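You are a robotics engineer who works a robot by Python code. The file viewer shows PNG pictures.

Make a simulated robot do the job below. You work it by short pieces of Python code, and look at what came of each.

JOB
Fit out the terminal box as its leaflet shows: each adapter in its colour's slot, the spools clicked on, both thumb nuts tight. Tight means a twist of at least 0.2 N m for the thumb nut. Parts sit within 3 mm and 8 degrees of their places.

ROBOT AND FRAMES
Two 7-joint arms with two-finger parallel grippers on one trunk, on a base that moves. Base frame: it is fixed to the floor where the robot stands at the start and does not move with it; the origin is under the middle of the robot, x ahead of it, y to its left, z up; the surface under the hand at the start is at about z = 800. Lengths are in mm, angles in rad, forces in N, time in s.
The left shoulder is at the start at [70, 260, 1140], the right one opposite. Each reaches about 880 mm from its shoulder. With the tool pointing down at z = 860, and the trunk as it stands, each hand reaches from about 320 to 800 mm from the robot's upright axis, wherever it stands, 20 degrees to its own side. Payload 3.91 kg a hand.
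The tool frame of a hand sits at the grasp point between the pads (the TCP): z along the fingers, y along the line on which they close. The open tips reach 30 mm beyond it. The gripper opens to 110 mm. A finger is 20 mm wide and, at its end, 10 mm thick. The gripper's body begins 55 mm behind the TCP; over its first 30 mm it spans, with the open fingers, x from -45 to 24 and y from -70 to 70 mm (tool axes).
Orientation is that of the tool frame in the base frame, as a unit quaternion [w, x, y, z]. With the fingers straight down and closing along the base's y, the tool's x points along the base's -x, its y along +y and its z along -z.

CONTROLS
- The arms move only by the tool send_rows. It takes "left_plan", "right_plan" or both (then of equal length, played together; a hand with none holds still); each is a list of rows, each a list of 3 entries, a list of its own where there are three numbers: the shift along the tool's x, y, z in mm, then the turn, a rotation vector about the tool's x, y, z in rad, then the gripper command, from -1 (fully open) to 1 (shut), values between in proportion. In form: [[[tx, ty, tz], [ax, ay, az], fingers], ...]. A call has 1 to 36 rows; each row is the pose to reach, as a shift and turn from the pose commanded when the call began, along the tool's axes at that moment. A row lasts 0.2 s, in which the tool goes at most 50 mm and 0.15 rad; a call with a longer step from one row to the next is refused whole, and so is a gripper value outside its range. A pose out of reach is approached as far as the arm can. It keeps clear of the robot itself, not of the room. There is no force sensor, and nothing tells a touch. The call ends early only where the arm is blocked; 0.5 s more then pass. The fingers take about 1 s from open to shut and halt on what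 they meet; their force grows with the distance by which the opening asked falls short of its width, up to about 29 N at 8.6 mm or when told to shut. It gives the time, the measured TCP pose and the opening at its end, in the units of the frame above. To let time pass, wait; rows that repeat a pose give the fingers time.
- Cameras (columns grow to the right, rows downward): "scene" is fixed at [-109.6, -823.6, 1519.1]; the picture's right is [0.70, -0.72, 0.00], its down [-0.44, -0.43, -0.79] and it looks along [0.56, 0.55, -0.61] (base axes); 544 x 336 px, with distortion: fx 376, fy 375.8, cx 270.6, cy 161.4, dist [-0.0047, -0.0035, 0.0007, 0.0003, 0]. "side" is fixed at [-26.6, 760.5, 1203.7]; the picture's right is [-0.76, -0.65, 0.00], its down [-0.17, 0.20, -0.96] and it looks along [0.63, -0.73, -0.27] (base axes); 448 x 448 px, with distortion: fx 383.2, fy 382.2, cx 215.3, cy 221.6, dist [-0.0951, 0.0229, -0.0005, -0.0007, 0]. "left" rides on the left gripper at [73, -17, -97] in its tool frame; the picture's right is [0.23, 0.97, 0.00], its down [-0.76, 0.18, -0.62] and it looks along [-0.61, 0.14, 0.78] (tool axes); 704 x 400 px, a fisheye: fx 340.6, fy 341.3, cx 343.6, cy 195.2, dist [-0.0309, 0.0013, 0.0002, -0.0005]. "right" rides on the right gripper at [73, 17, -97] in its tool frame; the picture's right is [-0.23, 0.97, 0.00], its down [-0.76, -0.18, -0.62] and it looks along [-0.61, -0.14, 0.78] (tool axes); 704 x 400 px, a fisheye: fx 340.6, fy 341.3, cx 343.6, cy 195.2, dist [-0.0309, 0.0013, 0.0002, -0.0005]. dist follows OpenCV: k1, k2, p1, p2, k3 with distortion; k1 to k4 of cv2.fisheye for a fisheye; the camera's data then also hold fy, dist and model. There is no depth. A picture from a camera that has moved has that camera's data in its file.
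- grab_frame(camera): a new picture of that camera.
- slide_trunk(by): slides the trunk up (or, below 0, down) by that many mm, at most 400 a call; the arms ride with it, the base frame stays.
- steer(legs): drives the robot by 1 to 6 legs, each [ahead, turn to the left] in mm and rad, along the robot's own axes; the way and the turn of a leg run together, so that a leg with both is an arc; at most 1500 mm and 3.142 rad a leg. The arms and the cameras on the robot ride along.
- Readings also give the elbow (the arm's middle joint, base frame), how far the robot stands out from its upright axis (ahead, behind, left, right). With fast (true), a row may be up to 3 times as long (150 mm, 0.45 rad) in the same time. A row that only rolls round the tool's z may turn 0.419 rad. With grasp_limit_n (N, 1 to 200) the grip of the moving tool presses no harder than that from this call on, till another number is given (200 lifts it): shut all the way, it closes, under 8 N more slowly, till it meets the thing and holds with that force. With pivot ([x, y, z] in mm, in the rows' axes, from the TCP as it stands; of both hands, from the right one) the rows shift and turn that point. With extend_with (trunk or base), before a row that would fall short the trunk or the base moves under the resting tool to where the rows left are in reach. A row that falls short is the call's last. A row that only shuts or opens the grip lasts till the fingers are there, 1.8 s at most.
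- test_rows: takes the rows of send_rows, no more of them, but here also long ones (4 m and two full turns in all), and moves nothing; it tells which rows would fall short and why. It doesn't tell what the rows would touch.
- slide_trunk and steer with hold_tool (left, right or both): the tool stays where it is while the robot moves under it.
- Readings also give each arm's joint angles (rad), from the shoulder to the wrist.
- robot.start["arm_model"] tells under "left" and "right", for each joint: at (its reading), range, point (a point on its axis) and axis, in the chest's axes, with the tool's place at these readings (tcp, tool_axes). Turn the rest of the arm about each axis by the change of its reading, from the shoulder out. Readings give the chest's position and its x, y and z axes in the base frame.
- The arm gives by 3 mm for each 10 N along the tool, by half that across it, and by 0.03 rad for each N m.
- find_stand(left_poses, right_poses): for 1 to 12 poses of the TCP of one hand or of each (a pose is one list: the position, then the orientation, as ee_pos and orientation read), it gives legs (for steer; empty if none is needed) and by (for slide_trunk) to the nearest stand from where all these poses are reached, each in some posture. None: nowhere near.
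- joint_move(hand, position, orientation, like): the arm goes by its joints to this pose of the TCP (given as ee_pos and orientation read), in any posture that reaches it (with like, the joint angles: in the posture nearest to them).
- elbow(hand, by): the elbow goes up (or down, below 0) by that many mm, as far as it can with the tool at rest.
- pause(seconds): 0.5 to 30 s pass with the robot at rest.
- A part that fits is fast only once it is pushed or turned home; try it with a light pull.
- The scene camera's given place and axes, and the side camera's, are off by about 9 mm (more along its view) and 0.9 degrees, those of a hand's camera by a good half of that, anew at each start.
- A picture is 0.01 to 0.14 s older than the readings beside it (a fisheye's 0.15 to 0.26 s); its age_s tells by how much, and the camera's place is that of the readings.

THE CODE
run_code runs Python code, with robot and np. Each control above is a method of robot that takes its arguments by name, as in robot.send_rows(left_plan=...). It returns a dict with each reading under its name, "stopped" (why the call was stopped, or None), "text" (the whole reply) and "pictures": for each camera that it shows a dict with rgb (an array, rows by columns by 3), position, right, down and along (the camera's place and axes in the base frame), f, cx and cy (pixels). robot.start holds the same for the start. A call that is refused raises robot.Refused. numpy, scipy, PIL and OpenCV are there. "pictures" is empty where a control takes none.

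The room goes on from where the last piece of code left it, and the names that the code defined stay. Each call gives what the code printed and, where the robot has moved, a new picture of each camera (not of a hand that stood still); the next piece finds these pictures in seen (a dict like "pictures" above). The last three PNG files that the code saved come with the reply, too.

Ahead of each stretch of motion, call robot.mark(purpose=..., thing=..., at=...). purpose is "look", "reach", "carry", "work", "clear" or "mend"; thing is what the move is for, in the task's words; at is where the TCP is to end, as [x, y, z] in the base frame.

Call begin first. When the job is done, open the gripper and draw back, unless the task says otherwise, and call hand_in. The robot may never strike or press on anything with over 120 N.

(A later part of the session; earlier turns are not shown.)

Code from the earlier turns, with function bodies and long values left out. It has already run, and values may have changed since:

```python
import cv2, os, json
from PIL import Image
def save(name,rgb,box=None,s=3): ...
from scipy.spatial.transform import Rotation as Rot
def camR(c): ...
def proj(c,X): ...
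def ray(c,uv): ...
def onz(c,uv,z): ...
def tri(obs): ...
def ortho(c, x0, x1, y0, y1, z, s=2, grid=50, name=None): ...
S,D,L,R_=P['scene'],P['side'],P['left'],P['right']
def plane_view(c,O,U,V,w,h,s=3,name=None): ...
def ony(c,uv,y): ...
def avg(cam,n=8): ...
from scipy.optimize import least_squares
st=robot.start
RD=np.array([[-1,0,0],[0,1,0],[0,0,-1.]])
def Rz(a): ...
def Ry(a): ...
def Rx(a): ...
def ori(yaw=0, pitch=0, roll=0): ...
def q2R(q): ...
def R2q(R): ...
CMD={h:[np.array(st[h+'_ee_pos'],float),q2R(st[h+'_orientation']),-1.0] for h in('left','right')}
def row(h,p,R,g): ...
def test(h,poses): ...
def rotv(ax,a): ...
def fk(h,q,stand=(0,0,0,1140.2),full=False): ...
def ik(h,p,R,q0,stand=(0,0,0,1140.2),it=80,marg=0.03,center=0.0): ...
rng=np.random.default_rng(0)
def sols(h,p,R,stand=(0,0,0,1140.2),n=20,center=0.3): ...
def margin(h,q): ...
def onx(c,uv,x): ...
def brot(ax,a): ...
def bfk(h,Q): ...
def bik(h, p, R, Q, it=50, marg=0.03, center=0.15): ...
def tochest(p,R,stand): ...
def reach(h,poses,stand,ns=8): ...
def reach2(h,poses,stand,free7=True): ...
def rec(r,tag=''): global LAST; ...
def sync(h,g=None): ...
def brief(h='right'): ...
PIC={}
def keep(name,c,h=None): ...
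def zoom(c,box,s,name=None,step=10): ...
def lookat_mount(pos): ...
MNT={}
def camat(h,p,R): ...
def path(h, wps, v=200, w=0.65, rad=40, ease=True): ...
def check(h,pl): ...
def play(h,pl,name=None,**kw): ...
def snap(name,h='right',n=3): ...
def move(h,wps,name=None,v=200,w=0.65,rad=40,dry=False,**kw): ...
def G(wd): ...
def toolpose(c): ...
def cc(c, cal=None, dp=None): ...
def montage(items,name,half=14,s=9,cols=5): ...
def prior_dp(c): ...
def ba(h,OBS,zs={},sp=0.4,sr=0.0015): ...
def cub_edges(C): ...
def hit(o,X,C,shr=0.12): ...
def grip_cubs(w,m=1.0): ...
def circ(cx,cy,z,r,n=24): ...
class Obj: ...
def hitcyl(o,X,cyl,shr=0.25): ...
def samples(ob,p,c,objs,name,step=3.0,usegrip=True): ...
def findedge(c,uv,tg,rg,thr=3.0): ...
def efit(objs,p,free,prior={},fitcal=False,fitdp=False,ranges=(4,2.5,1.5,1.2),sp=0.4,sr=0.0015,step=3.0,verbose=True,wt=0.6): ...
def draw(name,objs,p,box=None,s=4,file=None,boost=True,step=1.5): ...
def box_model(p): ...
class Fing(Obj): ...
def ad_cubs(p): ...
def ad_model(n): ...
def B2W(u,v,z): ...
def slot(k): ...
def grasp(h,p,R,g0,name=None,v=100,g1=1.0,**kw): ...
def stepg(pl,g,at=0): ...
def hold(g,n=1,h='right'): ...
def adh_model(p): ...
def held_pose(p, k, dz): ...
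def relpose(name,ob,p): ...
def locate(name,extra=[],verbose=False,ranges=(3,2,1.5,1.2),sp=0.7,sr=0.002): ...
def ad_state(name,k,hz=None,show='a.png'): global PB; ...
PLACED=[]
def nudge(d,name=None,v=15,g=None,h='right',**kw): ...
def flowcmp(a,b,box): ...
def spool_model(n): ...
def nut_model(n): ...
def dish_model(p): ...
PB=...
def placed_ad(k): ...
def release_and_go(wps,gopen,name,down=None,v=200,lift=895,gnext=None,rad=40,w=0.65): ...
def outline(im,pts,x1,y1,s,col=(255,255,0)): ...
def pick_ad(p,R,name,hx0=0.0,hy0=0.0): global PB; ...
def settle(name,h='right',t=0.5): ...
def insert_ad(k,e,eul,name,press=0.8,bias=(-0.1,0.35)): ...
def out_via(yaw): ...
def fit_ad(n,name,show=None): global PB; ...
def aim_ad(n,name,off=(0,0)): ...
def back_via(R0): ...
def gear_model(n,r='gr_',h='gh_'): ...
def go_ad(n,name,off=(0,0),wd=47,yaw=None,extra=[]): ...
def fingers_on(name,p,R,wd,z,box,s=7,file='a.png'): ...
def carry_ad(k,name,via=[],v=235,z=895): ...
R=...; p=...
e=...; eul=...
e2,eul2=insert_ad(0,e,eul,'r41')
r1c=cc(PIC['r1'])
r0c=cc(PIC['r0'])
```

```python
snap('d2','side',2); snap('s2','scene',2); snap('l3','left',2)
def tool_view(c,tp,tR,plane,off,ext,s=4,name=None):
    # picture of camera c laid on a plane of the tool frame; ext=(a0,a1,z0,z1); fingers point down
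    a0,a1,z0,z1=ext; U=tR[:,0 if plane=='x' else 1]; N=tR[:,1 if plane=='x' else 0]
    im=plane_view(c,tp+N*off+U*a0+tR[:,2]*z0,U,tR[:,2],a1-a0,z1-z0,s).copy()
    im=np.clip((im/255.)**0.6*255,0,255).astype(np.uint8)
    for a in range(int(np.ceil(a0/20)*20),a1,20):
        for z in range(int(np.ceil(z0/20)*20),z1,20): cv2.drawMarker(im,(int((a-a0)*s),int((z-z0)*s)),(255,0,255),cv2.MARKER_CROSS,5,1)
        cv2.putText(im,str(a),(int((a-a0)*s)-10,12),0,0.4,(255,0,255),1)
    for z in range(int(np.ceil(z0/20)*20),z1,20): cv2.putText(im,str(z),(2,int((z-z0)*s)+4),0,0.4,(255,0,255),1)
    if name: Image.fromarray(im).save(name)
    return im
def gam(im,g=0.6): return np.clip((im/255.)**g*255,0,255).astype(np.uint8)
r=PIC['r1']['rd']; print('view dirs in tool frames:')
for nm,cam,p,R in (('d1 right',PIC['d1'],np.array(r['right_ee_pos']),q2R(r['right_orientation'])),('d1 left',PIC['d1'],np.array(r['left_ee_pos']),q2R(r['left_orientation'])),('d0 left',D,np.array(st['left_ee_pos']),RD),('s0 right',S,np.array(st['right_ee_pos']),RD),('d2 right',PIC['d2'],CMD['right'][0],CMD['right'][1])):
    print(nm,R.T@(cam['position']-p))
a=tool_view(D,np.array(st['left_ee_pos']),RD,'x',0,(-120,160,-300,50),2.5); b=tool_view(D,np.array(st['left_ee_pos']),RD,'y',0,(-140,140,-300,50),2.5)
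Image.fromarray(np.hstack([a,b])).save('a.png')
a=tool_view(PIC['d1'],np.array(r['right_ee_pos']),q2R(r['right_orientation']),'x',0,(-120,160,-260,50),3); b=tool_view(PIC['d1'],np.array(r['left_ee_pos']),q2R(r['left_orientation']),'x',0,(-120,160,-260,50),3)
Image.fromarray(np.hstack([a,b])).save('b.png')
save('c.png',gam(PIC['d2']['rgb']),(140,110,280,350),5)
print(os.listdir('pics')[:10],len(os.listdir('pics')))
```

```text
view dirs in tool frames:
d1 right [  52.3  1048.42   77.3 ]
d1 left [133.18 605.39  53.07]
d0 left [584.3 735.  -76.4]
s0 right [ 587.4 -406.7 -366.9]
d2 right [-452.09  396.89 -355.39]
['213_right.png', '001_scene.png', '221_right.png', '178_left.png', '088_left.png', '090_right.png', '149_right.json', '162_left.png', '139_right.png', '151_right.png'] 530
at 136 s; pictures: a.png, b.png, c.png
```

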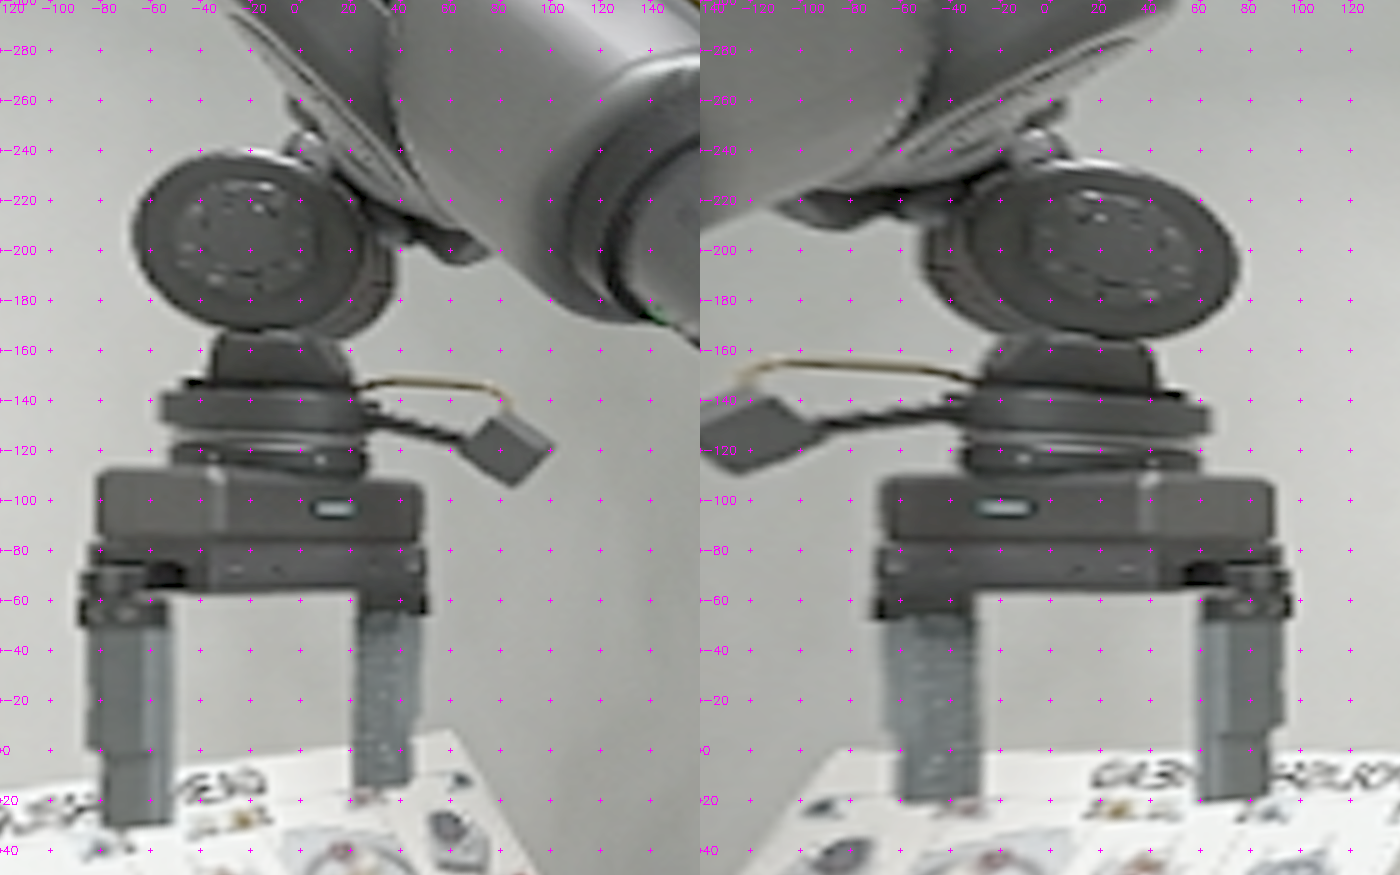

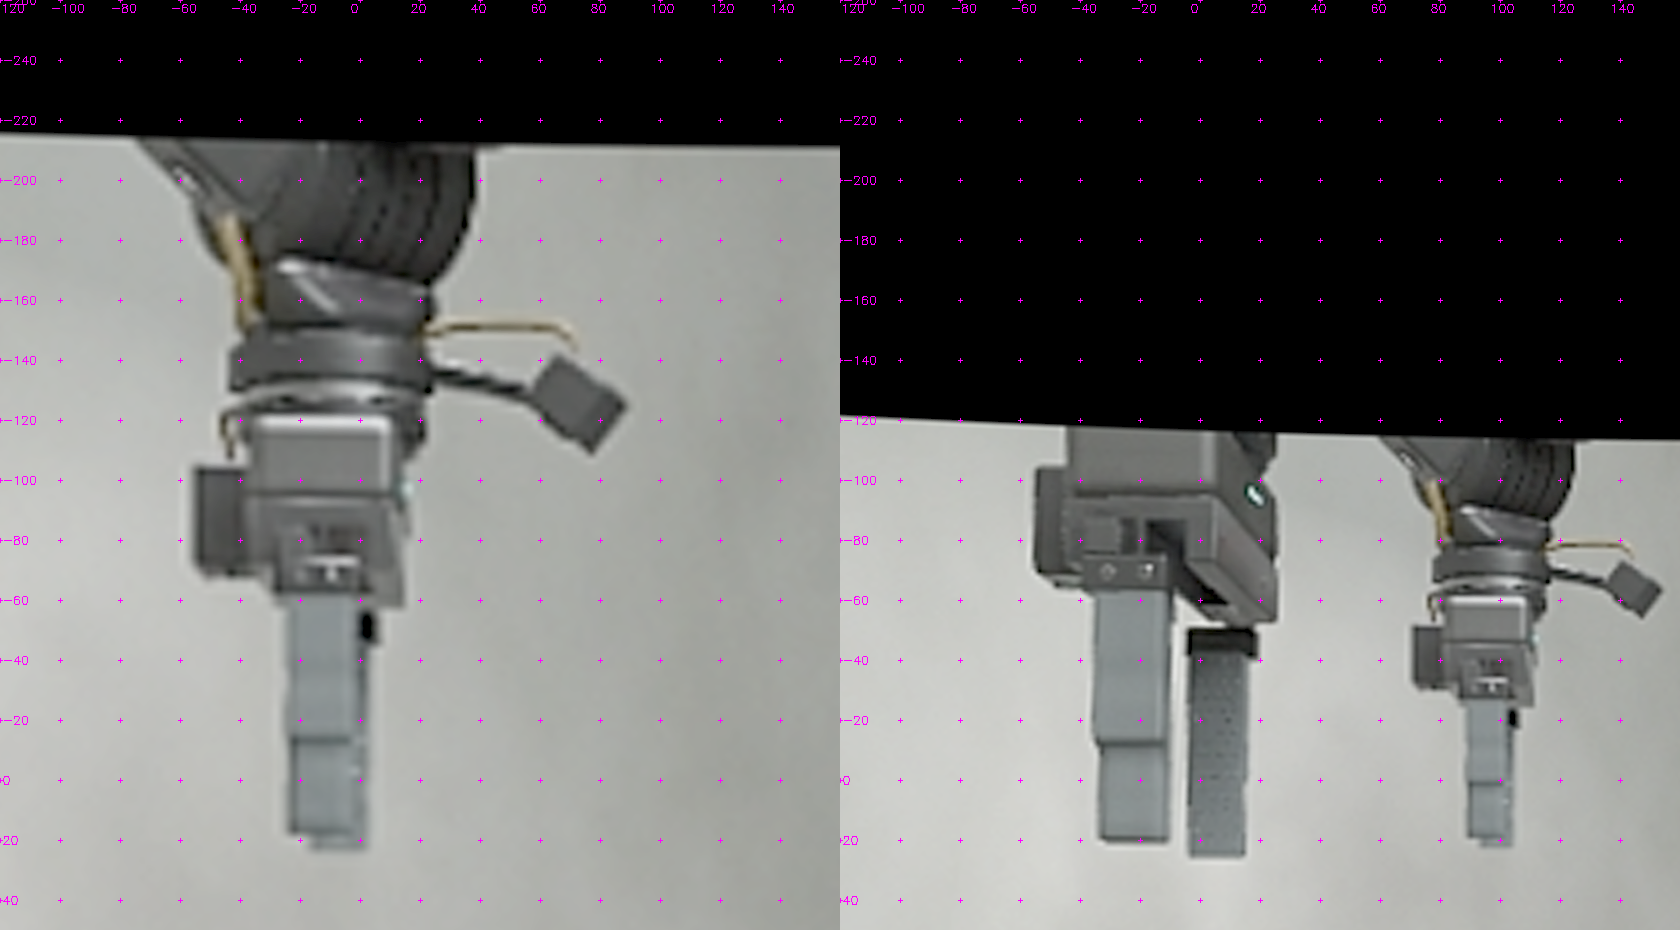

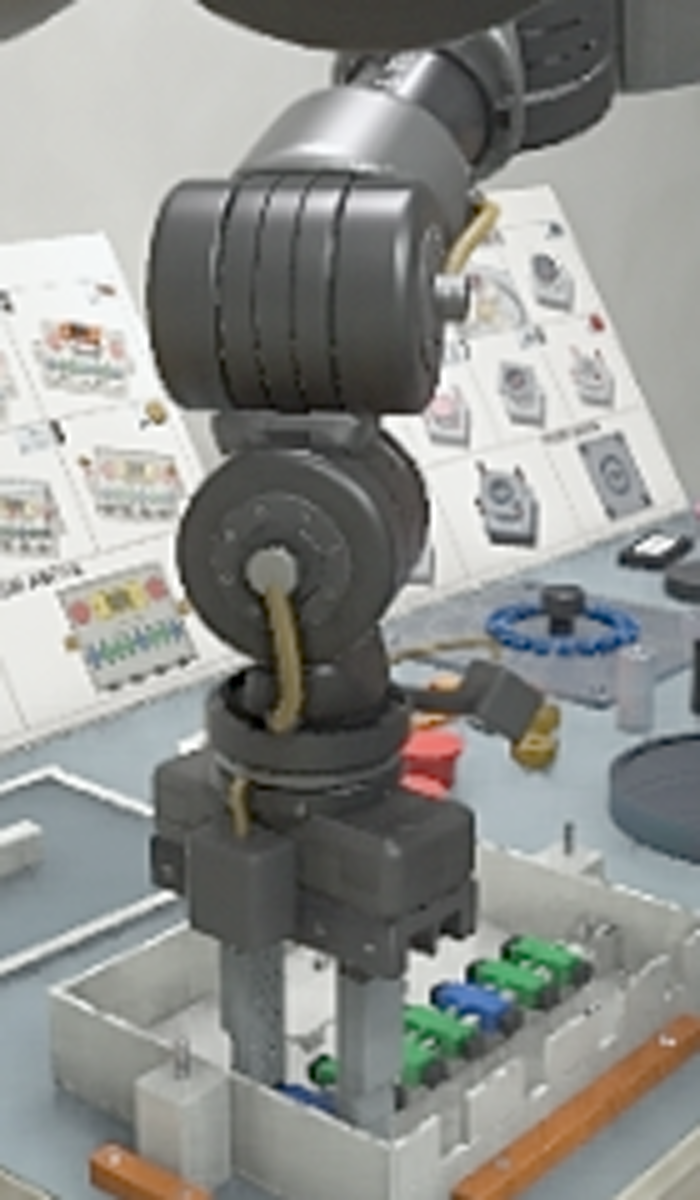

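```python
l1c=PIC['l1']; print('wall/floor',onz(l1c,(284,104),0),onz(l1c,(350,166),0),onz(l1c,(405,217),0),'table corner',onz(PIC['l2'],(641,178),800))
def boxpts(lo,hi,st=6):
    ax=[np.linspace(a,b,max(2,int(np.ceil((b-a)/st))+1)) for a,b in zip(lo,hi)]; g=np.stack(np.meshgrid(*ax,indexing='ij'),-1).reshape(-1,3)
    return g[((g==lo)|(g==hi)).any(1)]
def cylpts(r,z0,z1,st=6):
    a=np.arange(0,2*np.pi,st/r); return np.array([(r*np.cos(t),r*np.sin(t),z) for z in np.linspace(z0,z1,int((z1-z0)/st)+2) for t in a])
def hand_pts(w,h='right'):
    t,M=MNT[h]; sg=1 if h=='right' else -1; d={}
    d['body']=np.vstack([boxpts((-24,-64,-111),(24,64,-55)),boxpts((-46,-22,-98),(-24,22,-59))])
    u=rng.normal(size=(500,3)); u/=np.linalg.norm(u,axis=1,keepdims=True)
    d['wrist']=np.vstack([cylpts(34,-146,-108),cylpts(31,-168,-146),u*51+[0,0,-190]])
    d['cam']=np.vstack([t+boxpts((-16,-15,-30),(16,15,-5),4)@M,np.linspace((30,7*sg,-128),(70,17*sg,-121),10),np.linspace((30,7*sg,-143),(83,19*sg,-140),10)])
    F=[]
    for s in(1,-1):
        for lo,hi in(((-10,w/2,3),(10,w/2+10,30)),((-10,w/2,-50),(10,w/2+16,3)),((-12,w/2-4,-58),(12,w/2+17,-44))): F.append(boxpts(lo,hi,4)*[1,s,1])
    d['fing']=np.vstack(F); return d
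BRD={'L':dict(o=np.array([779.7,-99.7,802]),yaw=1.8,sg=1),'R':dict(o=np.array([769.2,-192.7,802]),yaw=1.8,sg=-1)}; SLOPE=60; WALL=975
def board_dist(X,b):
    Z=Rz(b['yaw']); a=np.radians(b.get('slope',SLOPE)); Y=(X-b['o'])@Z
    s=Y[:,0]*np.cos(a)+Y[:,2]*np.sin(a); n=Y[:,0]*np.sin(a)-Y[:,2]*np.cos(a); y=Y[:,1]*b['sg']
    q=np.c_[np.maximum(-s,s-302),np.maximum(-y,y-422),np.maximum(-n,n-3)]
    return np.linalg.norm(np.maximum(q,0),axis=1)+np.minimum(q.max(1),0)
def clear(p,R,HP):
    o={}
    for k,v in HP.items():
        X=v@R.T+p
        for n,b in BRD.items(): o[k+n]=board_dist(X,b).min()
        o[k+'W']=(WALL-X[:,0]).min()
        if k!='fing': o[k+'T']=X[:,2].min()-812
    return o
def hookR(gam,phi,rho): return Rz(gam)@Ry(-phi)@Rz(270+rho)@RD
def hook_pose(x,y,z,R): return np.array([x,y,z])-R@np.array([0,-10,30.])   # the lower finger's outer tip edge at x,y,z
HP0=hand_pts(0); res=[]
for gam in(0,4,8,12,16):
    for phi in(40,44,48,52):
        for rho in(-8,0,8):
            R=hookR(gam,phi,rho); o=clear(hook_pose(944,-126.5,803.5,R),R,HP0); k=min(o,key=o.get); res.append((o[k],gam,phi,rho,k,{a:round(b) for a,b in o.items() if b<16}))
res.sort(key=lambda r:-r[0])
for r in res[:10]: print(r)
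```

```text
wall/floor [959.41 557.42   0.  ] [955.15 992.36   0.  ] [ 941.99 1439.41    0.  ] table corner [939.6  393.82 800.  ]
(np.float64(-1.237839626064428), 4, 40, -8, 'camL', {'bodyL': 5, 'wristL': 3, 'camL': -1, 'fingW': 15})
(np.float64(-1.3659743950858996), 4, 44, 8, 'camL', {'bodyL': 11, 'bodyT': 13, 'wristL': 0, 'camL': -1, 'fingW': 15})
(np.float64(-1.3728744153831798), 8, 44, 8, 'camL', {'bodyL': 14, 'bodyR': 16, 'bodyT': 13, 'wristL': 7, 'camL': -1, 'fingW': 15})
(np.float64(-1.3779314366486233), 8, 40, -8, 'camL', {'bodyL': 14, 'wristL': 9, 'wristR': 14, 'camL': -1, 'fingW': 15})
(np.float64(-1.387327239735228), 16, 44, 8, 'camL', {'bodyR': 9, 'bodyT': 13, 'wristR': 1, 'camL': -1, 'fingW': 14})
(np.float64(-1.3938470926804172), 0, 52, 8, 'camL', {'bodyL': 2, 'bodyT': -1, 'wristL': -1, 'camL': -1})
(np.float64(-1.3979888743425306), 0, 40, 0, 'camL', {'bodyL': 4, 'wristL': -1, 'camL': -1, 'fingW': 16})
(np.float64(-1.4253727558108835), 8, 44, -8, 'camL', {'bodyL': 14, 'bodyT': 13, 'wristL': 9, 'wristR': 14, 'camL': -1})
(np.float64(-1.4283896630478807), 4, 48, -8, 'camL', {'bodyL': 6, 'bodyT': 6, 'wristL': 3, 'camL': -1})
(np.float64(-1.4289049943647854), 4, 44, -8, 'camL', {'bodyL': 6, 'bodyT': 13, 'wristL': 3, 'camL': -1})
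at 136 s; pictures: none, as the robot has not moved
```

```python
from scipy.optimize import minimize
HPs={k:v[::2] if k in('wrist',) else v for k,v in HP0.items()}
def lowest_pose(x,y,z,R,w=0):
    C=np.array([[a,b,30.] for a in(-10,10) for b in(-w/2-10,w/2+10)])@R.T; i=C[:,2].argmin()
    sgn=np.sign((R.T@C[i])[1]); e=R@np.array([0,sgn*(w/2+10),30.]); p=np.array([x,y,0])-[e[0],e[1],0]; p[2]=z-C[i,2]; return p
def mincl(x,v,y=-127,z=803.5):
    R=hookR(*v); o=clear(lowest_pose(x,y,z,R),R,HPs); k=min(o,key=o.get); return o[k],k,o
for x,z in((905,810),(917,810),(930,809),(944,803.5)):
    out=[]
    for v0 in((10,45,0),(20,45,-20),(10,50,20),(-5,45,180),(-5,50,160),(-5,50,200)):
        s=minimize(lambda v:-mincl(x,v,z=z)[0],v0,method='Nelder-Mead',options=dict(maxfev=160,initial_simplex=np.array(v0)+np.vstack([np.zeros(3),np.eye(3)*8])))
        out.append((round(-s.fun,1),np.round(s.x,1).tolist(),{a:round(b) for a,b in mincl(x,s.x,z=z)[2].items() if b<-s.fun+4}))
    out.sort(key=lambda r:-r[0]); print(x)
    for o in out[:3]: print('   ',o)
```

```text
905
    (np.float64(11.0), [4.6, 49.7, -1.4], {'bodyL': 11, 'bodyR': 11, 'bodyT': 12, 'camL': 11})
    (np.float64(0.9), [24.5, 36.7, -19.1], {'bodyR': 1, 'wristR': 1, 'camL': 2})
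    (np.float64(0.7), [13.6, 51.0, 17.4], {'bodyL': 1, 'bodyR': 1})
917
    (np.float64(7.1), [15.1, 43.9, 2.1], {'bodyR': 7, 'wristR': 7, 'camL': 7})
    (np.float64(6.3), [6.7, 52.5, -2.8], {'bodyR': 6, 'bodyT': 6, 'camL': 6})
    (np.float64(3.3), [13.4, 54.0, 6.2], {'bodyR': 3, 'bodyT': 3})
930
    (np.float64(4.5), [13.9, 53.0, 3.0], {'bodyR': 5, 'bodyT': 5, 'wristR': 5, 'camL': 5})
    (np.float64(-0.1), [20.3, 53.0, -20.4], {'bodyR': 4, 'bodyT': 4, 'wristR': 0, 'camL': 2})
    (np.float64(-1.0), [16.8, 44.4, 16.2], {'bodyL': 2, 'bodyR': -1})
944
    (np.float64(10.3), [13.2, 34.1, 203.0], {'bodyL': 11, 'bodyR': 11, 'wristL': 10, 'wristR': 10, 'camR': 10, 'fingW': 13})
    (np.float64(0.7), [-2.5, 34.5, 211.8], {'wristL': 1, 'camR': 4})
    (np.float64(-1.2), [9.4, 45.9, 7.8], {'camL': -1})
at 136 s; pictures: none, as the robot has not moved
```

```python
def fixcam(c,d):
    o=dict(c); A=camR(c)@Rot.from_rotvec(d[3:]).as_matrix().T; o.update(position=np.asarray(c['position'])+d[:3],right=A[0],down=A[1],along=A[2]); return o
def calfixed(c,pairs):
    X=np.array([a for a,b in pairs]);U=np.array([b for a,b in pairs])
    s=least_squares(lambda d:np.r_[(proj(fixcam(c,d),X)-U).ravel()/0.5,d/np.r_[[9]*3,[0.016]*3]],np.zeros(6),loss='soft_l1'); print(s.x*np.r_[1,1,1,57.3,57.3,57.3],np.round(proj(fixcam(c,s.x),X)-U,1).tolist()); return s.x
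f=lambda X,Y:(20+X/4-.5,140+Y/4-.5)
r=PIC['r1']['rd']
def T2W(h,rd,v): return np.array(rd[h+'_ee_pos'])+q2R(rd[h+'_orientation'])@np.array(v,float)
zoom(PIC['d1'],(110,0,280,110),8,'a.png')
pairs=[(B2W(85,110,842),f(521,674)),(B2W(85,-110,842),f(803,535)),(B2W(-85,110,842),f(797,796)),(B2W(-85,110,801),f(797,880)),(B2W(-85,-110,842),f(1054,610)),((779.7,-99.7,802),f(700,405)),((766.7,322.5,802),f(246,568)),((574.1,-2.9,823),f(824,476)),((540.4,56.6,823),f(807,514)),((769.2,-192.7,802),f(780,378))]
dD=calfixed(D,pairs)
Dc=fixcam(PIC['d1'],dD)
print('tips',[proj(Dc,T2W('left',r,(x,55,30))) for x in(-10,10)],[proj(Dc,T2W('right',r,(x,55,30))) for x in(-10,10)])
print('L tops',ony(Dc,f(562,66),-95),ony(Dc,f(80,123),327),'R top',ony(Dc,f(649,57),-188))
```

```text
[-3.41  6.77  0.67 -0.13  0.71 -0.55] [[0.0, -0.8], [-0.5, -0.7], [0.2, 0.4], [-0.2, -0.0], [0.5, 1.2], [-0.2, -0.0], [0.2, 1.1], [-0.2, -0.5], [-0.1, -0.5], [0.6, 0.9]]
tips [array([143.68,  96.73]), array([157.51,  96.74])] [array([219.41,  94.81]), array([227.38,  94.88])]
L tops [ 929.5   -95.   1066.16] [ 913.17  327.   1065.93] R top [ 920.35 -188.   1067.47]
at 136 s; pictures: a.png
```

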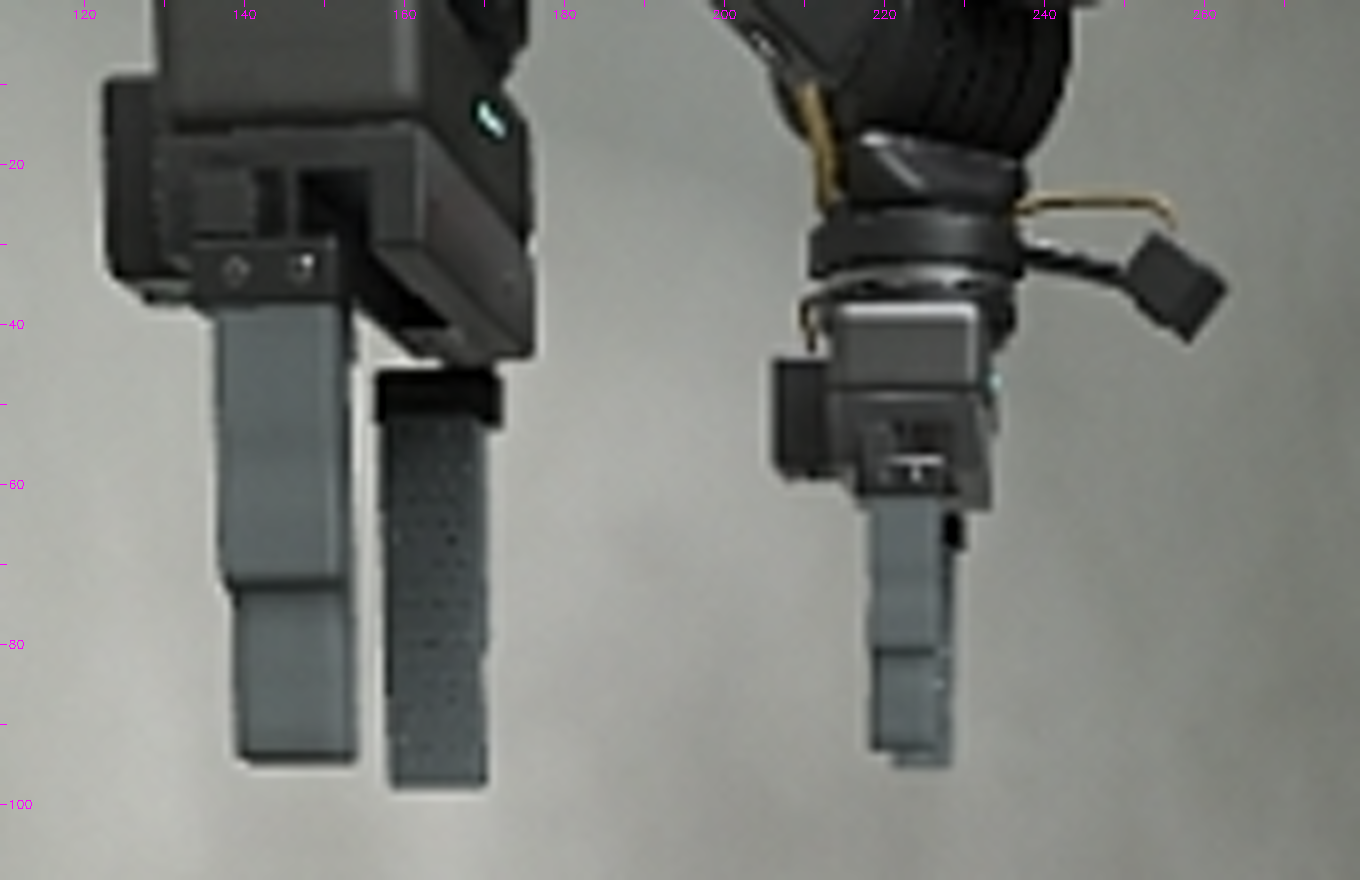

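```python
def hand_pts2(w,h='right'):
    d=hand_pts(w,h); t,M=MNT[h]; sg=1 if h=='right' else -1
    d['cam']=np.vstack([t+boxpts((-16,-14,-36),(16,14,-12),4)@M,np.linspace((30,7*sg,-128),(70,17*sg,-121),10),np.linspace((30,7*sg,-143),(83,19*sg,-140),10),t[None]]); d['wrist']=d['wrist'][::2]
    return d
HPs=hand_pts2(0)
for lab,x,y,z in(('top',905,-129,810),('top',912,-129,810),('flangeL',925,-111,803.5),('flangeR',926,-145,803.5),('end',943,-126,803.5),('end hi',939.5,-122,807),('end hi',939.5,-126,807)):
    out=[]
    for v0 in((10,48,0),(18,45,-10),(10,52,10),(-5,50,180)):
        s=minimize(lambda v:-mincl(x,v,y,z)[0],v0,method='Nelder-Mead',options=dict(maxfev=200,initial_simplex=np.array(v0)+np.vstack([np.zeros(3),np.eye(3)*5])))
        out.append((round(-s.fun,1),np.round(s.x,1).tolist(),{a:round(b) for a,b in mincl(x,s.x,y,z)[2].items() if b<-s.fun+4}))
    out.sort(key=lambda r:-r[0]); print(lab,x,y,z)
    for o in out[:2]: print('   ',o)
R=hookR(12,48,0)
for zc in(1271,1220,1170,1120):
    mg,Q,pts=reach2('right',[(lowest_pose(940,-126,803.5,R),R),((817,-150,885),ori(180,-45)),((795,-137,832),ori(275)),((815,-137,832),ori(275))],(0,0.5,35.9,zc)); print(zc,mg,Q[0],Q[1])
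print(ori(180,-45)[:,2],R)
```

```text
top 905 -129 810
    (np.float64(11.2), [3.3, 47.8, -0.7], {'bodyL': 11, 'bodyR': 11, 'bodyT': 15, 'camL': 13})
    (np.float64(11.2), [3.3, 47.2, -0.8], {'bodyL': 11, 'bodyR': 11, 'camL': 13})
top 912 -129 810
    (np.float64(7.4), [13.6, 35.6, 6.3], {'bodyL': 7, 'bodyR': 7, 'camL': 7})
    (np.float64(7.4), [13.7, 35.7, 6.2], {'bodyL': 8, 'bodyR': 7, 'wristR': 11, 'camL': 7})
flangeL 925 -111 803.5
    (np.float64(9.7), [20.3, 47.1, -0.9], {'bodyL': 10, 'bodyR': 10, 'bodyT': 10, 'wristR': 10, 'camL': 10})
    (np.float64(9.7), [20.3, 47.1, -0.9], {'bodyL': 10, 'bodyR': 10, 'bodyT': 10, 'wristR': 10, 'camL': 10})
flangeR 926 -145 803.5
    (np.float64(2.4), [6.3, 50.8, 6.6], {'bodyR': 2, 'bodyT': 2, 'wristR': 2, 'camL': 2})
    (np.float64(2.2), [6.2, 50.5, 7.1], {'bodyR': 2, 'bodyT': 3, 'wristR': 3, 'camL': 2})
end 943 -126 803.5
    (np.float64(-0.6), [18.7, 51.8, 0.0], {'bodyT': 2, 'wristR': 0, 'camL': -1})
    (np.float64(-1.2), [23.5, 49.9, -20.3], {'wristR': -1, 'camL': -1})
end hi 939.5 -122 807
    (np.float64(4.4), [16.4, 51.4, 13.3], {'bodyL': 4, 'bodyR': 7, 'bodyT': 4, 'wristR': 4, 'camL': 4})
    (np.float64(4.4), [16.4, 51.4, 13.1], {'bodyL': 5, 'bodyR': 7, 'bodyT': 4, 'wristR': 4, 'camL': 4})
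end hi 939.5 -126 807
    (np.float64(4.2), [15.0, 51.5, 15.8], {'bodyL': 4, 'bodyR': 6, 'bodyT': 4, 'wristR': 4, 'camL': 4})
    (np.float64(-0.5), [25.0, 52.1, -20.6], {'bodyT': 3, 'wristR': 0, 'camL': 1})
1271 [0.76 0.95 0.34 0.34] [ 1.02  0.88 -1.58  0.8  -0.22 -0.22 -2.86] [ 1.06  1.17 -1.54  1.53 -0.51 -0.75 -0.92]
1220 [0.94 0.78 0.27 0.29] [ 1.11  0.98 -1.58  0.98 -0.32 -0.3  -2.85] [ 1.18  1.22 -1.53  1.61 -0.69 -0.76 -0.84]
1170 [1.03 0.6  0.21 0.21] [ 1.18  1.05 -1.52  1.1  -0.44 -0.36  3.42] [ 1.32  1.25 -1.54  1.67 -0.86 -0.74 -0.76]
1120 [0.92 0.44 0.15 0.15] [ 1.32  1.1  -1.57  1.18 -0.54 -0.37 -2.81] [ 1.49  1.26 -1.58  1.71 -1.03 -0.7  -0.68]
[ 0.71 -0.   -0.71] [[-0.21  0.65  0.73]
 [ 0.98  0.14  0.15]
 [ 0.    0.74 -0.67]]
at 136 s; pictures: none, as the robot has not moved
```

```python
pL=np.array([792,-150,885.]); RL=ori(180,-45)
print({a:round(b) for a,b in clear(pL,RL,HPs).items() if b<60})
robot.mark(purpose='reach',thing='blue adapter in the gap between the leaflets',at=pL.tolist())
def pathclear(pl,HP):
    m=(1e9,)
    for i,(p,R,g) in enumerate(pl):
        o=clear(p,R,HP); k=min(o,key=o.get)
        if o[k]<m[0]: m=(round(o[k],1),k,i)
    return m
wps=[((560,110,930),ori(135,-15),0),((700,-130,935),ori(180,-42),0),(pL,RL,0,120)]
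print(pathclear(path('right',wps),hand_pts2(47)))
r=release_and_go(wps,G(47),None,v=220,gnext=1.0,lift=900)
if r: c=settle('r42'); zoom(c,(180,0,520,200),4,'a.png')
```

```text
{'fingL': 41, 'fingR': 30}
(np.float64(7.8), 'fingR', 19)
right t 141.1 stop None p [ 791.2 -150.4  885. ] dp [-0.8 -0.4  0. ] drot(deg) [-0.27 -0.03 -0.24] w 0.0 q [1.456, 1.141, -2.147, 1.63, -0.44, -0.761, -0.67] elb [549.2, -334.6, 1235.8] chest [-0.0, 0.0, 1274.8]
at 142 s; pictures: scene, right, side, a.png
```

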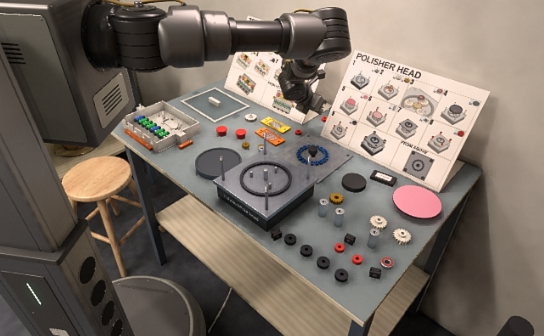

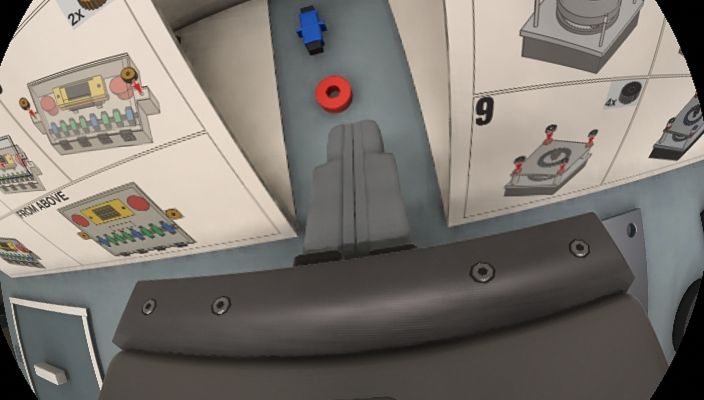

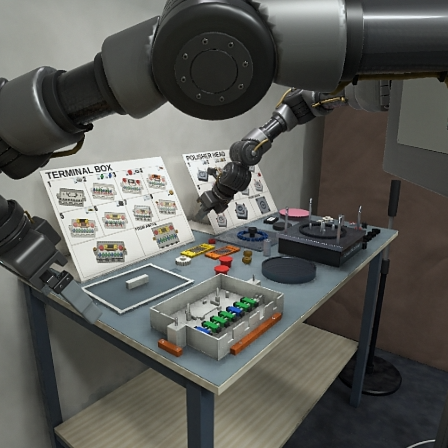

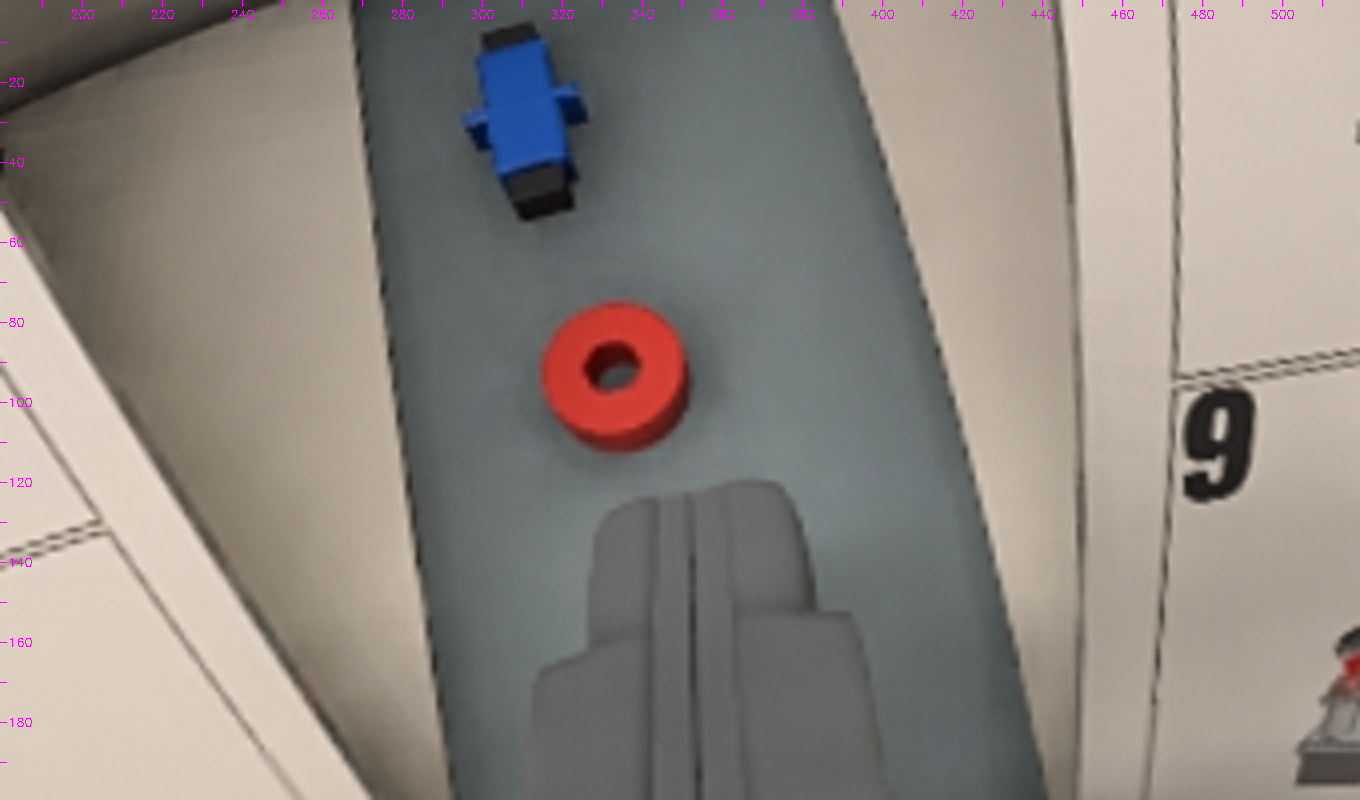

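```python
def board_model(n,sg):
    def m(p):
        a=np.radians(p['slope']); t=np.array([np.cos(a),0,np.sin(a)]); y=np.array([0,sg,0.])
        A=np.array([[0,0,0],[0,0,0],[5,0,-0.2],t*304]); B=np.array([t*304,y*420,[190,0,-0.2],t*304+y*420])
        return dict(R=Rz(p[n+'a']),t=[p[n+'x'],p[n+'y'],802.5],cubs=[],extra=[(A,B)] if n=='RB' else [(A,B)],occ=[])
    return m
PB.update(LBx=779.7,LBy=-99.7,LBa=1.8,RBx=769.2,RBy=-192.7,RBa=1.8,slope=60,b3x=917,b3y=-128.6,b3a=5,rnx=862,rny=-137,rnh=10,rnr=11.2)
LB=Obj(board_model('LB',1),['r1','r42']);RB=Obj(board_model('RB',-1),['r1','r42']);A3=Obj(ad_model('b3'),['r1','r42']);RN=Obj(gear_model('rn'),['r1','r42'])
PB=efit([LB,RB,A3,RN],PB,'LBx LBy LBa RBx RBy RBa slope b3x b3y b3a rnx rny rnh rnr'.split(),fitdp=['r1'],ranges=(6,4,3,2,1.5))
draw('r42',[LB,RB,A3,RN],PB,(120,0,560,280),3,'a.png'); zoom(PIC['r42'],(0,20,230,280),5,'b.png')
print(cc(PIC['r42'])['tp']-CMD['right'][0])
```

```text
LBx=777.78(0.08) LBy=-99.75(0.05) LBa=1.26(0.02) RBx=768.33(0.08) RBy=-190.83(0.04) RBa=1.25(0.03) slope=60.51(0.05) b3x=919.34(0.10) b3y=-128.17(0.08) b3a=2.47(0.37) rnx=863.48(0.22) rny=-136.57(0.10) rnh=9.38(0.53) rnr=11.42(0.09)
r1 dp-prior [-0.49  0.91  1.54 -0.03  0.06 -0.14]
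fit [('r1', 151, 0.16), ('r42', 248, 0.14), ('r1', 190, 0.29), ('r42', 216, 0.16), ('r1', 39, 0.32), ('r42', 96, 0.26), ('r1', 39, 0.29), ('r42', 40, 0.14)]
[-0.84  0.06 -0.2 ]
at 142 s; pictures: a.png, b.png
```

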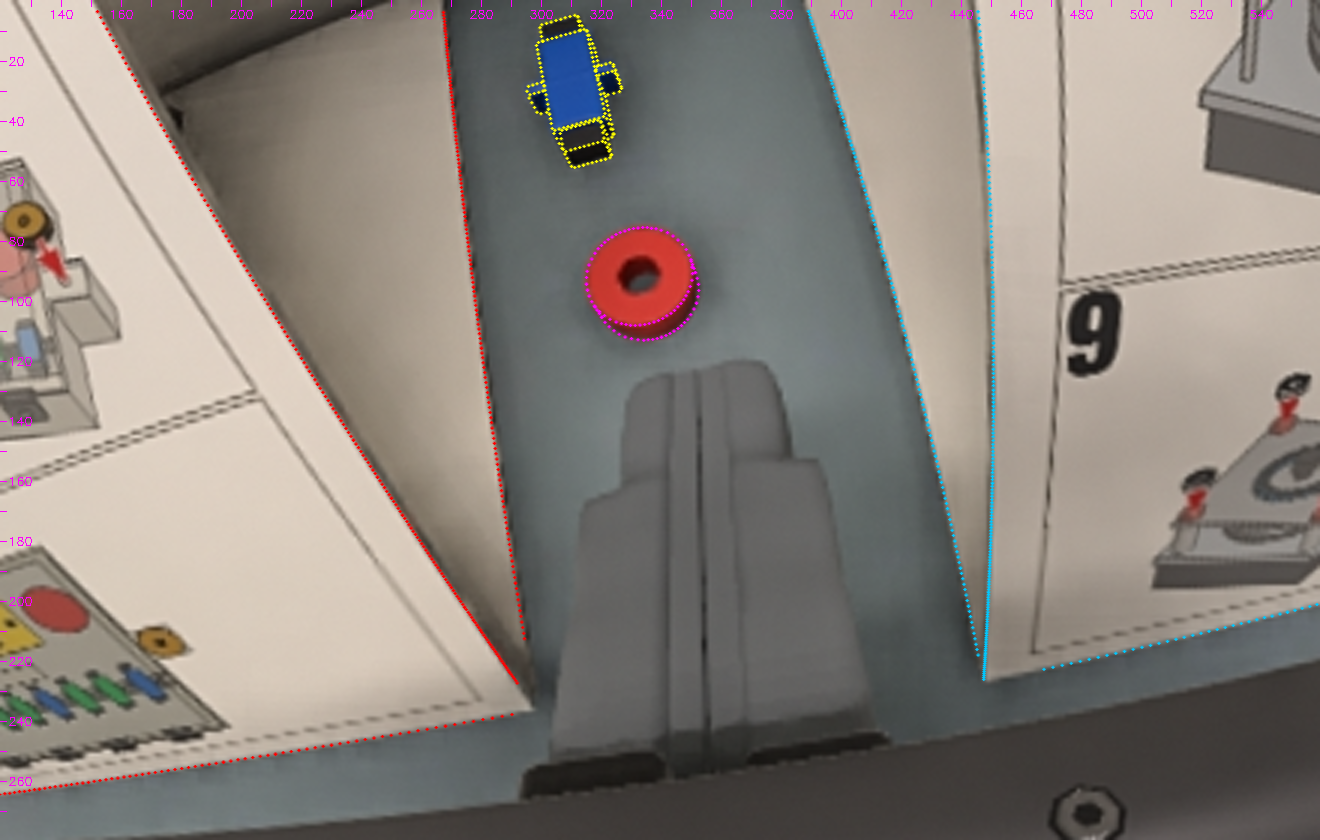

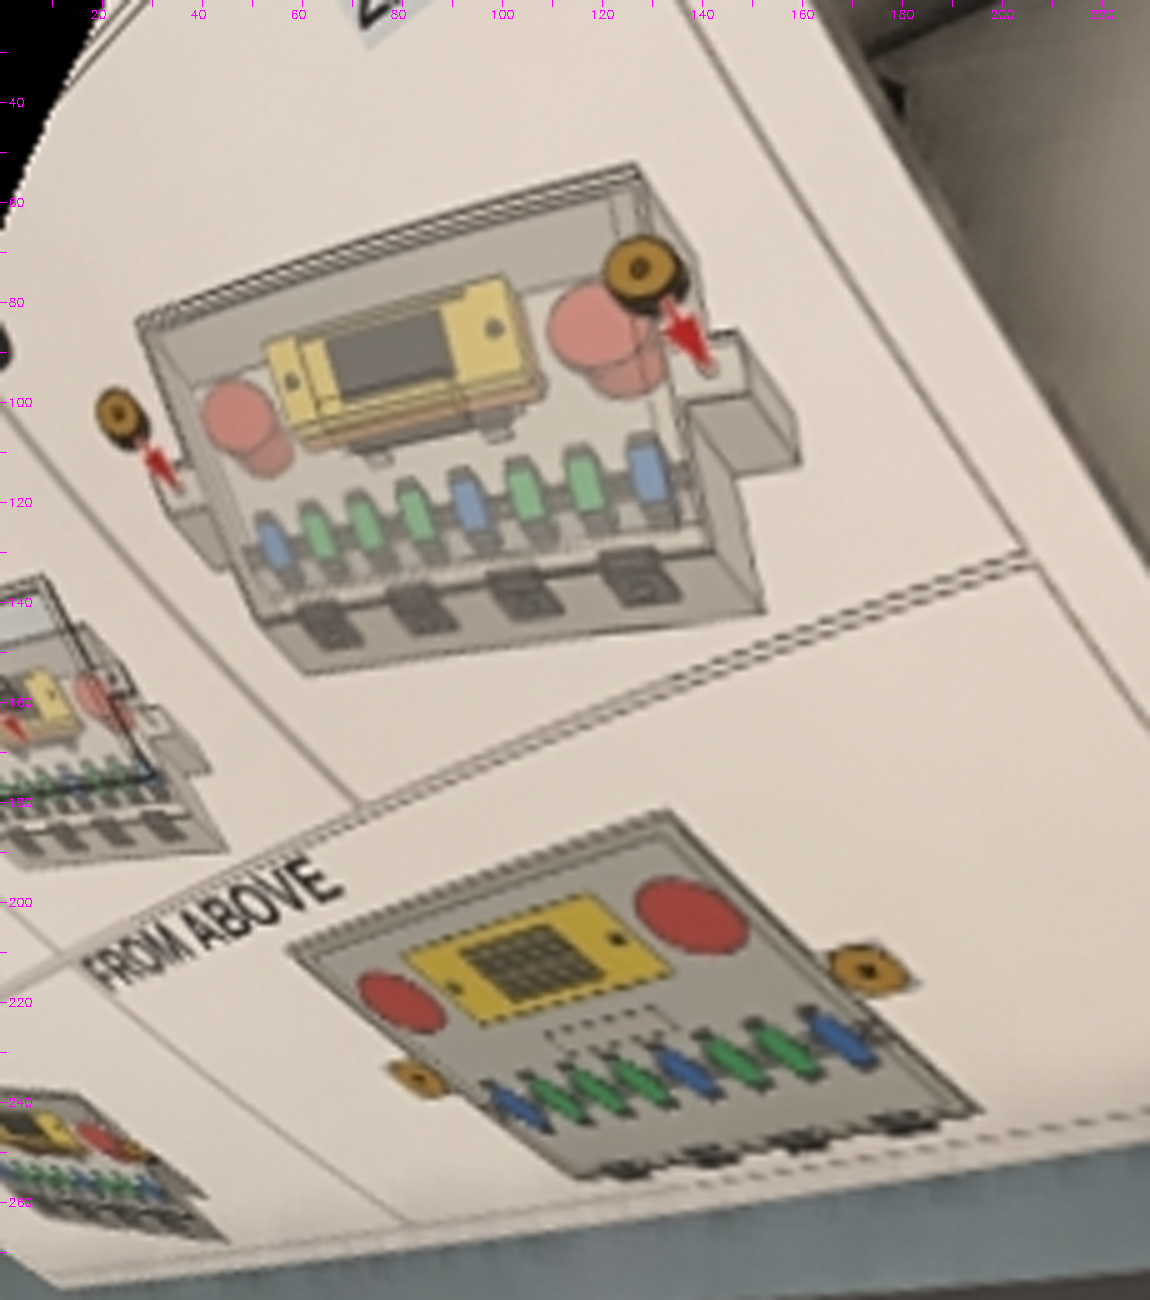

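```python
BRD={'L':dict(o=np.array([PB['LBx'],PB['LBy'],802.5]),yaw=PB['LBa'],sg=1),'R':dict(o=np.array([PB['RBx'],PB['RBy'],802.5]),yaw=PB['RBa'],sg=-1)}; SLOPE=PB['slope']; WALL=968
def best(x,y,z,gams,phis,rhos=(0,),n=3):
    res=[]
    for g_ in gams:
        for f_ in phis:
            for r_ in rhos:
                m,k,o=mincl(x,(g_,f_,r_),y,z); res.append((round(m,1),g_,f_,r_,{a:round(b) for a,b in o.items() if b<m+4}))
    res.sort(key=lambda r:-r[0]); return res[:n]
for x in(912,916,920): print(x,*best(x,-127,807.5,range(2,18,2),range(42,56,2)),sep='\n   ')
print('nut',*best(865,-112,802.5,range(0,20,3),range(42,56,2)),sep='\n   ')
print('nut end',*best(868,-142,802.5,range(0,20,3),range(42,56,2)),sep='\n   ')
```

```text
912
   (np.float64(7.1), 4, 50, 0, {'bodyL': 9, 'bodyR': 10, 'bodyT': 9, 'camL': 7})
   (np.float64(6.3), 6, 48, 0, {'bodyL': 10, 'bodyR': 6, 'camL': 7})
   (np.float64(6.1), 6, 50, 0, {'bodyR': 6, 'bodyT': 9, 'camL': 10})
916
   (np.float64(6.9), 14, 44, 0, {'bodyR': 8, 'wristR': 7, 'camL': 8})
   (np.float64(6.1), 14, 46, 0, {'bodyR': 7, 'wristR': 6})
   (np.float64(6.0), 6, 50, 0, {'bodyR': 6, 'bodyT': 9, 'camL': 6})
920
   (np.float64(7.9), 12, 50, 0, {'bodyR': 8, 'bodyT': 9, 'wristR': 8, 'camL': 10})
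   (np.float64(7.3), 12, 48, 0, {'bodyR': 8, 'wristR': 8, 'camL': 7})
   (np.float64(6.8), 10, 50, 0, {'bodyR': 7, 'bodyT': 9, 'camL': 7})
nut
   (np.float64(0.3), 12, 52, 0, {'bodyL': 0, 'bodyT': 0})
   (np.float64(0.3), 15, 52, 0, {'bodyL': 2, 'bodyT': 0})
   (np.float64(0.3), 18, 52, 0, {'bodyL': 3, 'bodyT': 0})
nut end
   (np.float64(1.8), 0, 50, 0, {'bodyR': 2, 'bodyT': 4})
   (np.float64(1.7), 0, 44, 0, {'bodyR': 2})
   (np.float64(1.7), 0, 46, 0, {'bodyR': 2})
at 142 s; pictures: none, as the robot has not moved
```

```python
def HPose(x,y,z,gam,phi=49):
    R=hookR(gam,phi,0); return lowest_pose(x,y,z,R),R
def W(x,y,z,gam,v=None,phi=49):
    p,R=HPose(x,y,z,gam,phi); return (p,R,1.0) if v is None else (p,R,1.0,v)
def virt(wps,start=None,**kw):
    k=CMD['right']
    if start is not None: CMD['right']=list(start[:3])
    pl=path('right',wps,**kw); CMD['right']=k; return pl
in1=[W(825,-122,840,15),W(864,-110.5,820,15,60),W(865,-110.5,802.5,15,40)]
push=[W(865,-133,802.5,3,25),W(865,-130,804,3,25)]
in2=[W(868,-129,819,3,40),W(913,-127.5,818,5,50),W(913,-127.5,806.6,5,20)]
drag=[W(860,-126,806.6,5,45),W(800,-130,806.6,5,45)]
segs=[];s0=None
for nm,wp in(('in1',in1),('push',push),('in2',in2),('drag',drag)):
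    pl=virt(wp,s0,v=80,rad=8); s0=pl[-1]; segs.append(pl); print(nm,len(pl),pathclear(pl,HPs))
    print('   ',[round(min(clear(p,R,HPs).values())) for p,R,g in pl])
allp=sum(segs,[]); print(check('right',allp[:36])); print(check('right',[allp[i] for i in list(range(0,len(allp),2))][:36]))
```

```text
in1 21 (np.float64(-1.5), 'bodyL', 20)
    [29, 30, 29, 30, 28, 26, 24, 22, 21, 19, 18, 17, 17, 15, 13, 12, 12, 10, 3, -1, -1]
push 6 (np.float64(-1.0), 'bodyL', 0)
    [-1, 0, 4, 6, 6, 7]
in2 10 (np.float64(5.9), 'camL', 9)
    [8, 8, 8, 8, 9, 9, 8, 8, 7, 6]
drag 14 (np.float64(5.4), 'bodyL', 5)
    [8, 9, 8, 7, 6, 5, 7, 10, 10, 10, 10, 10, 10, 10]
every row is in reach
every row is in reach
at 142 s; pictures: scene, side
```

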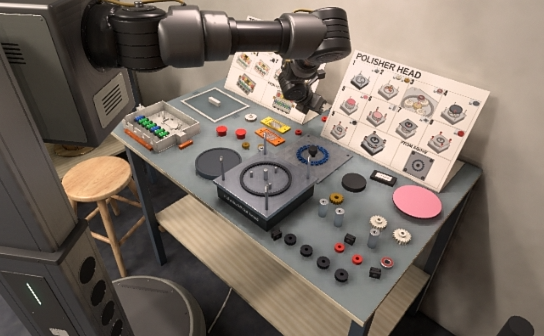

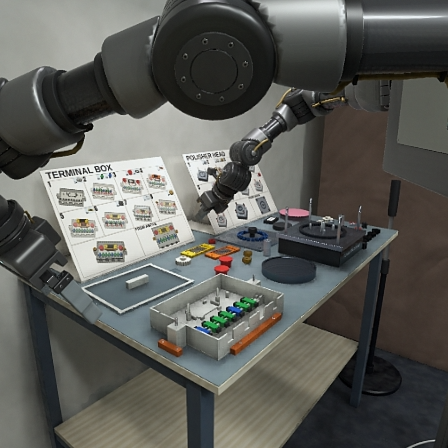

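```python
def W2(x,y,z,gam,phi,rho,v=None):
    R=hookR(gam,phi,rho); p=lowest_pose(x,y,z,R); return (p,R,1.0) if v is None else (p,R,1.0,v)
FP=np.vstack([boxpts((-10,-10,3),(10,10,30),1),boxpts((-10,-16,-50),(10,16,3),2)])
def nutgap(p,R):
    X=FP@R.T+p; q=np.c_[np.hypot(X[:,0]-PB['rnx'],X[:,1]-PB['rny'])-11.4,X[:,2]-810.4]; d=np.linalg.norm(np.maximum(q,0),axis=1)+np.minimum(q.max(1),0); return round(d.min(),1),np.round(X[d.argmin()],1)
for gam,phi,rho in((12,50,12),(12,50,-12),(10,50,-16),(10,50,16),(14,50,-20),(14,50,20),(6,50,20),(6,50,-20)):
    p,R,_=W2(862,-111.5,802.5,gam,phi,rho); print(gam,phi,rho,{a:round(b) for a,b in clear(p,R,HPs).items() if b<12},nutgap(p,R),'side normal',R[:,0])
```

```text
12 50 12 {'bodyL': 1, 'bodyT': 2, 'fingL': 4} (np.float64(3.7), array([ 860.1, -121.9,  810.2])) side normal [-0.33  0.93 -0.16]
12 50 -12 {'bodyL': 7, 'bodyT': 2, 'fingL': 12} (np.float64(2.5), array([ 862.2, -122.7,  810.9])) side normal [-0.07  0.98  0.16]
10 50 -16 {'bodyL': 8, 'bodyT': 2, 'fingL': 10} (np.float64(2.1), array([ 864.2, -123.1,  811. ])) side normal [0.01 0.98 0.21]
10 50 16 {'bodyL': 1, 'bodyT': 2, 'fingL': 1} (np.float64(3.9), array([ 860.9, -121.5,  810.6])) side normal [-0.34  0.92 -0.21]
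14 50 -20 {'bodyR': 10, 'bodyT': 3} (np.float64(1.8), array([ 863.1, -123.4,  810.8])) side normal [-0.01  0.96  0.26]
14 50 20 {'bodyL': 2, 'bodyT': 3, 'fingL': 3} (np.float64(4.2), array([ 862.7, -121. ,  811. ])) side normal [-0.44  0.86 -0.26]
6 50 20 {'bodyL': 0, 'bodyT': 3, 'fingL': -1} (np.float64(4.3), array([ 862.1, -120.9,  810.3])) side normal [-0.32  0.91 -0.26]
6 50 -20 {'bodyL': 8, 'bodyT': 3, 'fingL': 5} (np.float64(1.5), array([ 865.6, -124. ,  811. ])) side normal [0.12 0.96 0.26]
at 142 s; pictures: none, as the robot has not moved
```

```python
in1=[W2(828,-122,838,11,50,-15),W2(861,-111,819,11,50,-15,60),W2(862.5,-111,802.8,11,50,-15,40)]
push=[W2(863.5,-133,802.8,3,49.5,0,28),W2(863.5,-130,805,3,49.5,0,28)]
pl1=virt(in1,None,v=80,rad=8); pl2=virt(push,pl1[-1],v=80,rad=8)
print([round(min(v for k,v in clear(p,R,HPs).items() if k[-1]!='T')) for p,R,g in pl1+pl2]); print([nutgap(p,R)[0] for p,R,g in pl1])
t=check('right',pl1+pl2); print(len(pl1+pl2),t)
if 'every row' in t:
    robot.mark(purpose='work',thing='red nut that blocks the way to the blue adapter',at=pl2[-1][0].tolist())
    play('right',pl1+pl2,grasp_limit_n=20); c=settle('r43')
    print(cc(c,dp=prior_dp(c))['tp']-CMD['right'][0]); zoom(c,(200,0,520,280),4,'a.png')
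```

```text
[29, 29, 29, 30, 27, 25, 23, 21, 20, 18, 17, 16, 14, 12, 11, 10, 10, 8, 9, 10, 10, 9, 9]
[np.float64(63.6), np.float64(61.1), np.float64(58.7), np.float64(56.2), np.float64(53.8), np.float64(51.3), np.float64(48.8), np.float64(46.4), np.float64(43.9), np.float64(41.5), np.float64(39.1), np.float64(36.4), np.float64(27.4), np.float64(19.0), np.float64(12.4), np.float64(6.9), np.float64(3.9), np.float64(2.8)]
23 every row is in reach
right t 146.4 stop None p [ 847.5 -131.4  831.7] dp [ 0.3  -0.55 -0.39] drot(deg) [0.06 0.18 0.33] w 0.0 q [1.292, 0.981, -2.161, 1.295, -0.166, -0.627, -2.363] elb [563.0, -287.9, 1191.1] chest [-0.2, -0.5, 1270.9]
[-0.05 -0.09 -0.02]
at 147 s; pictures: scene, right, side, a.png
```

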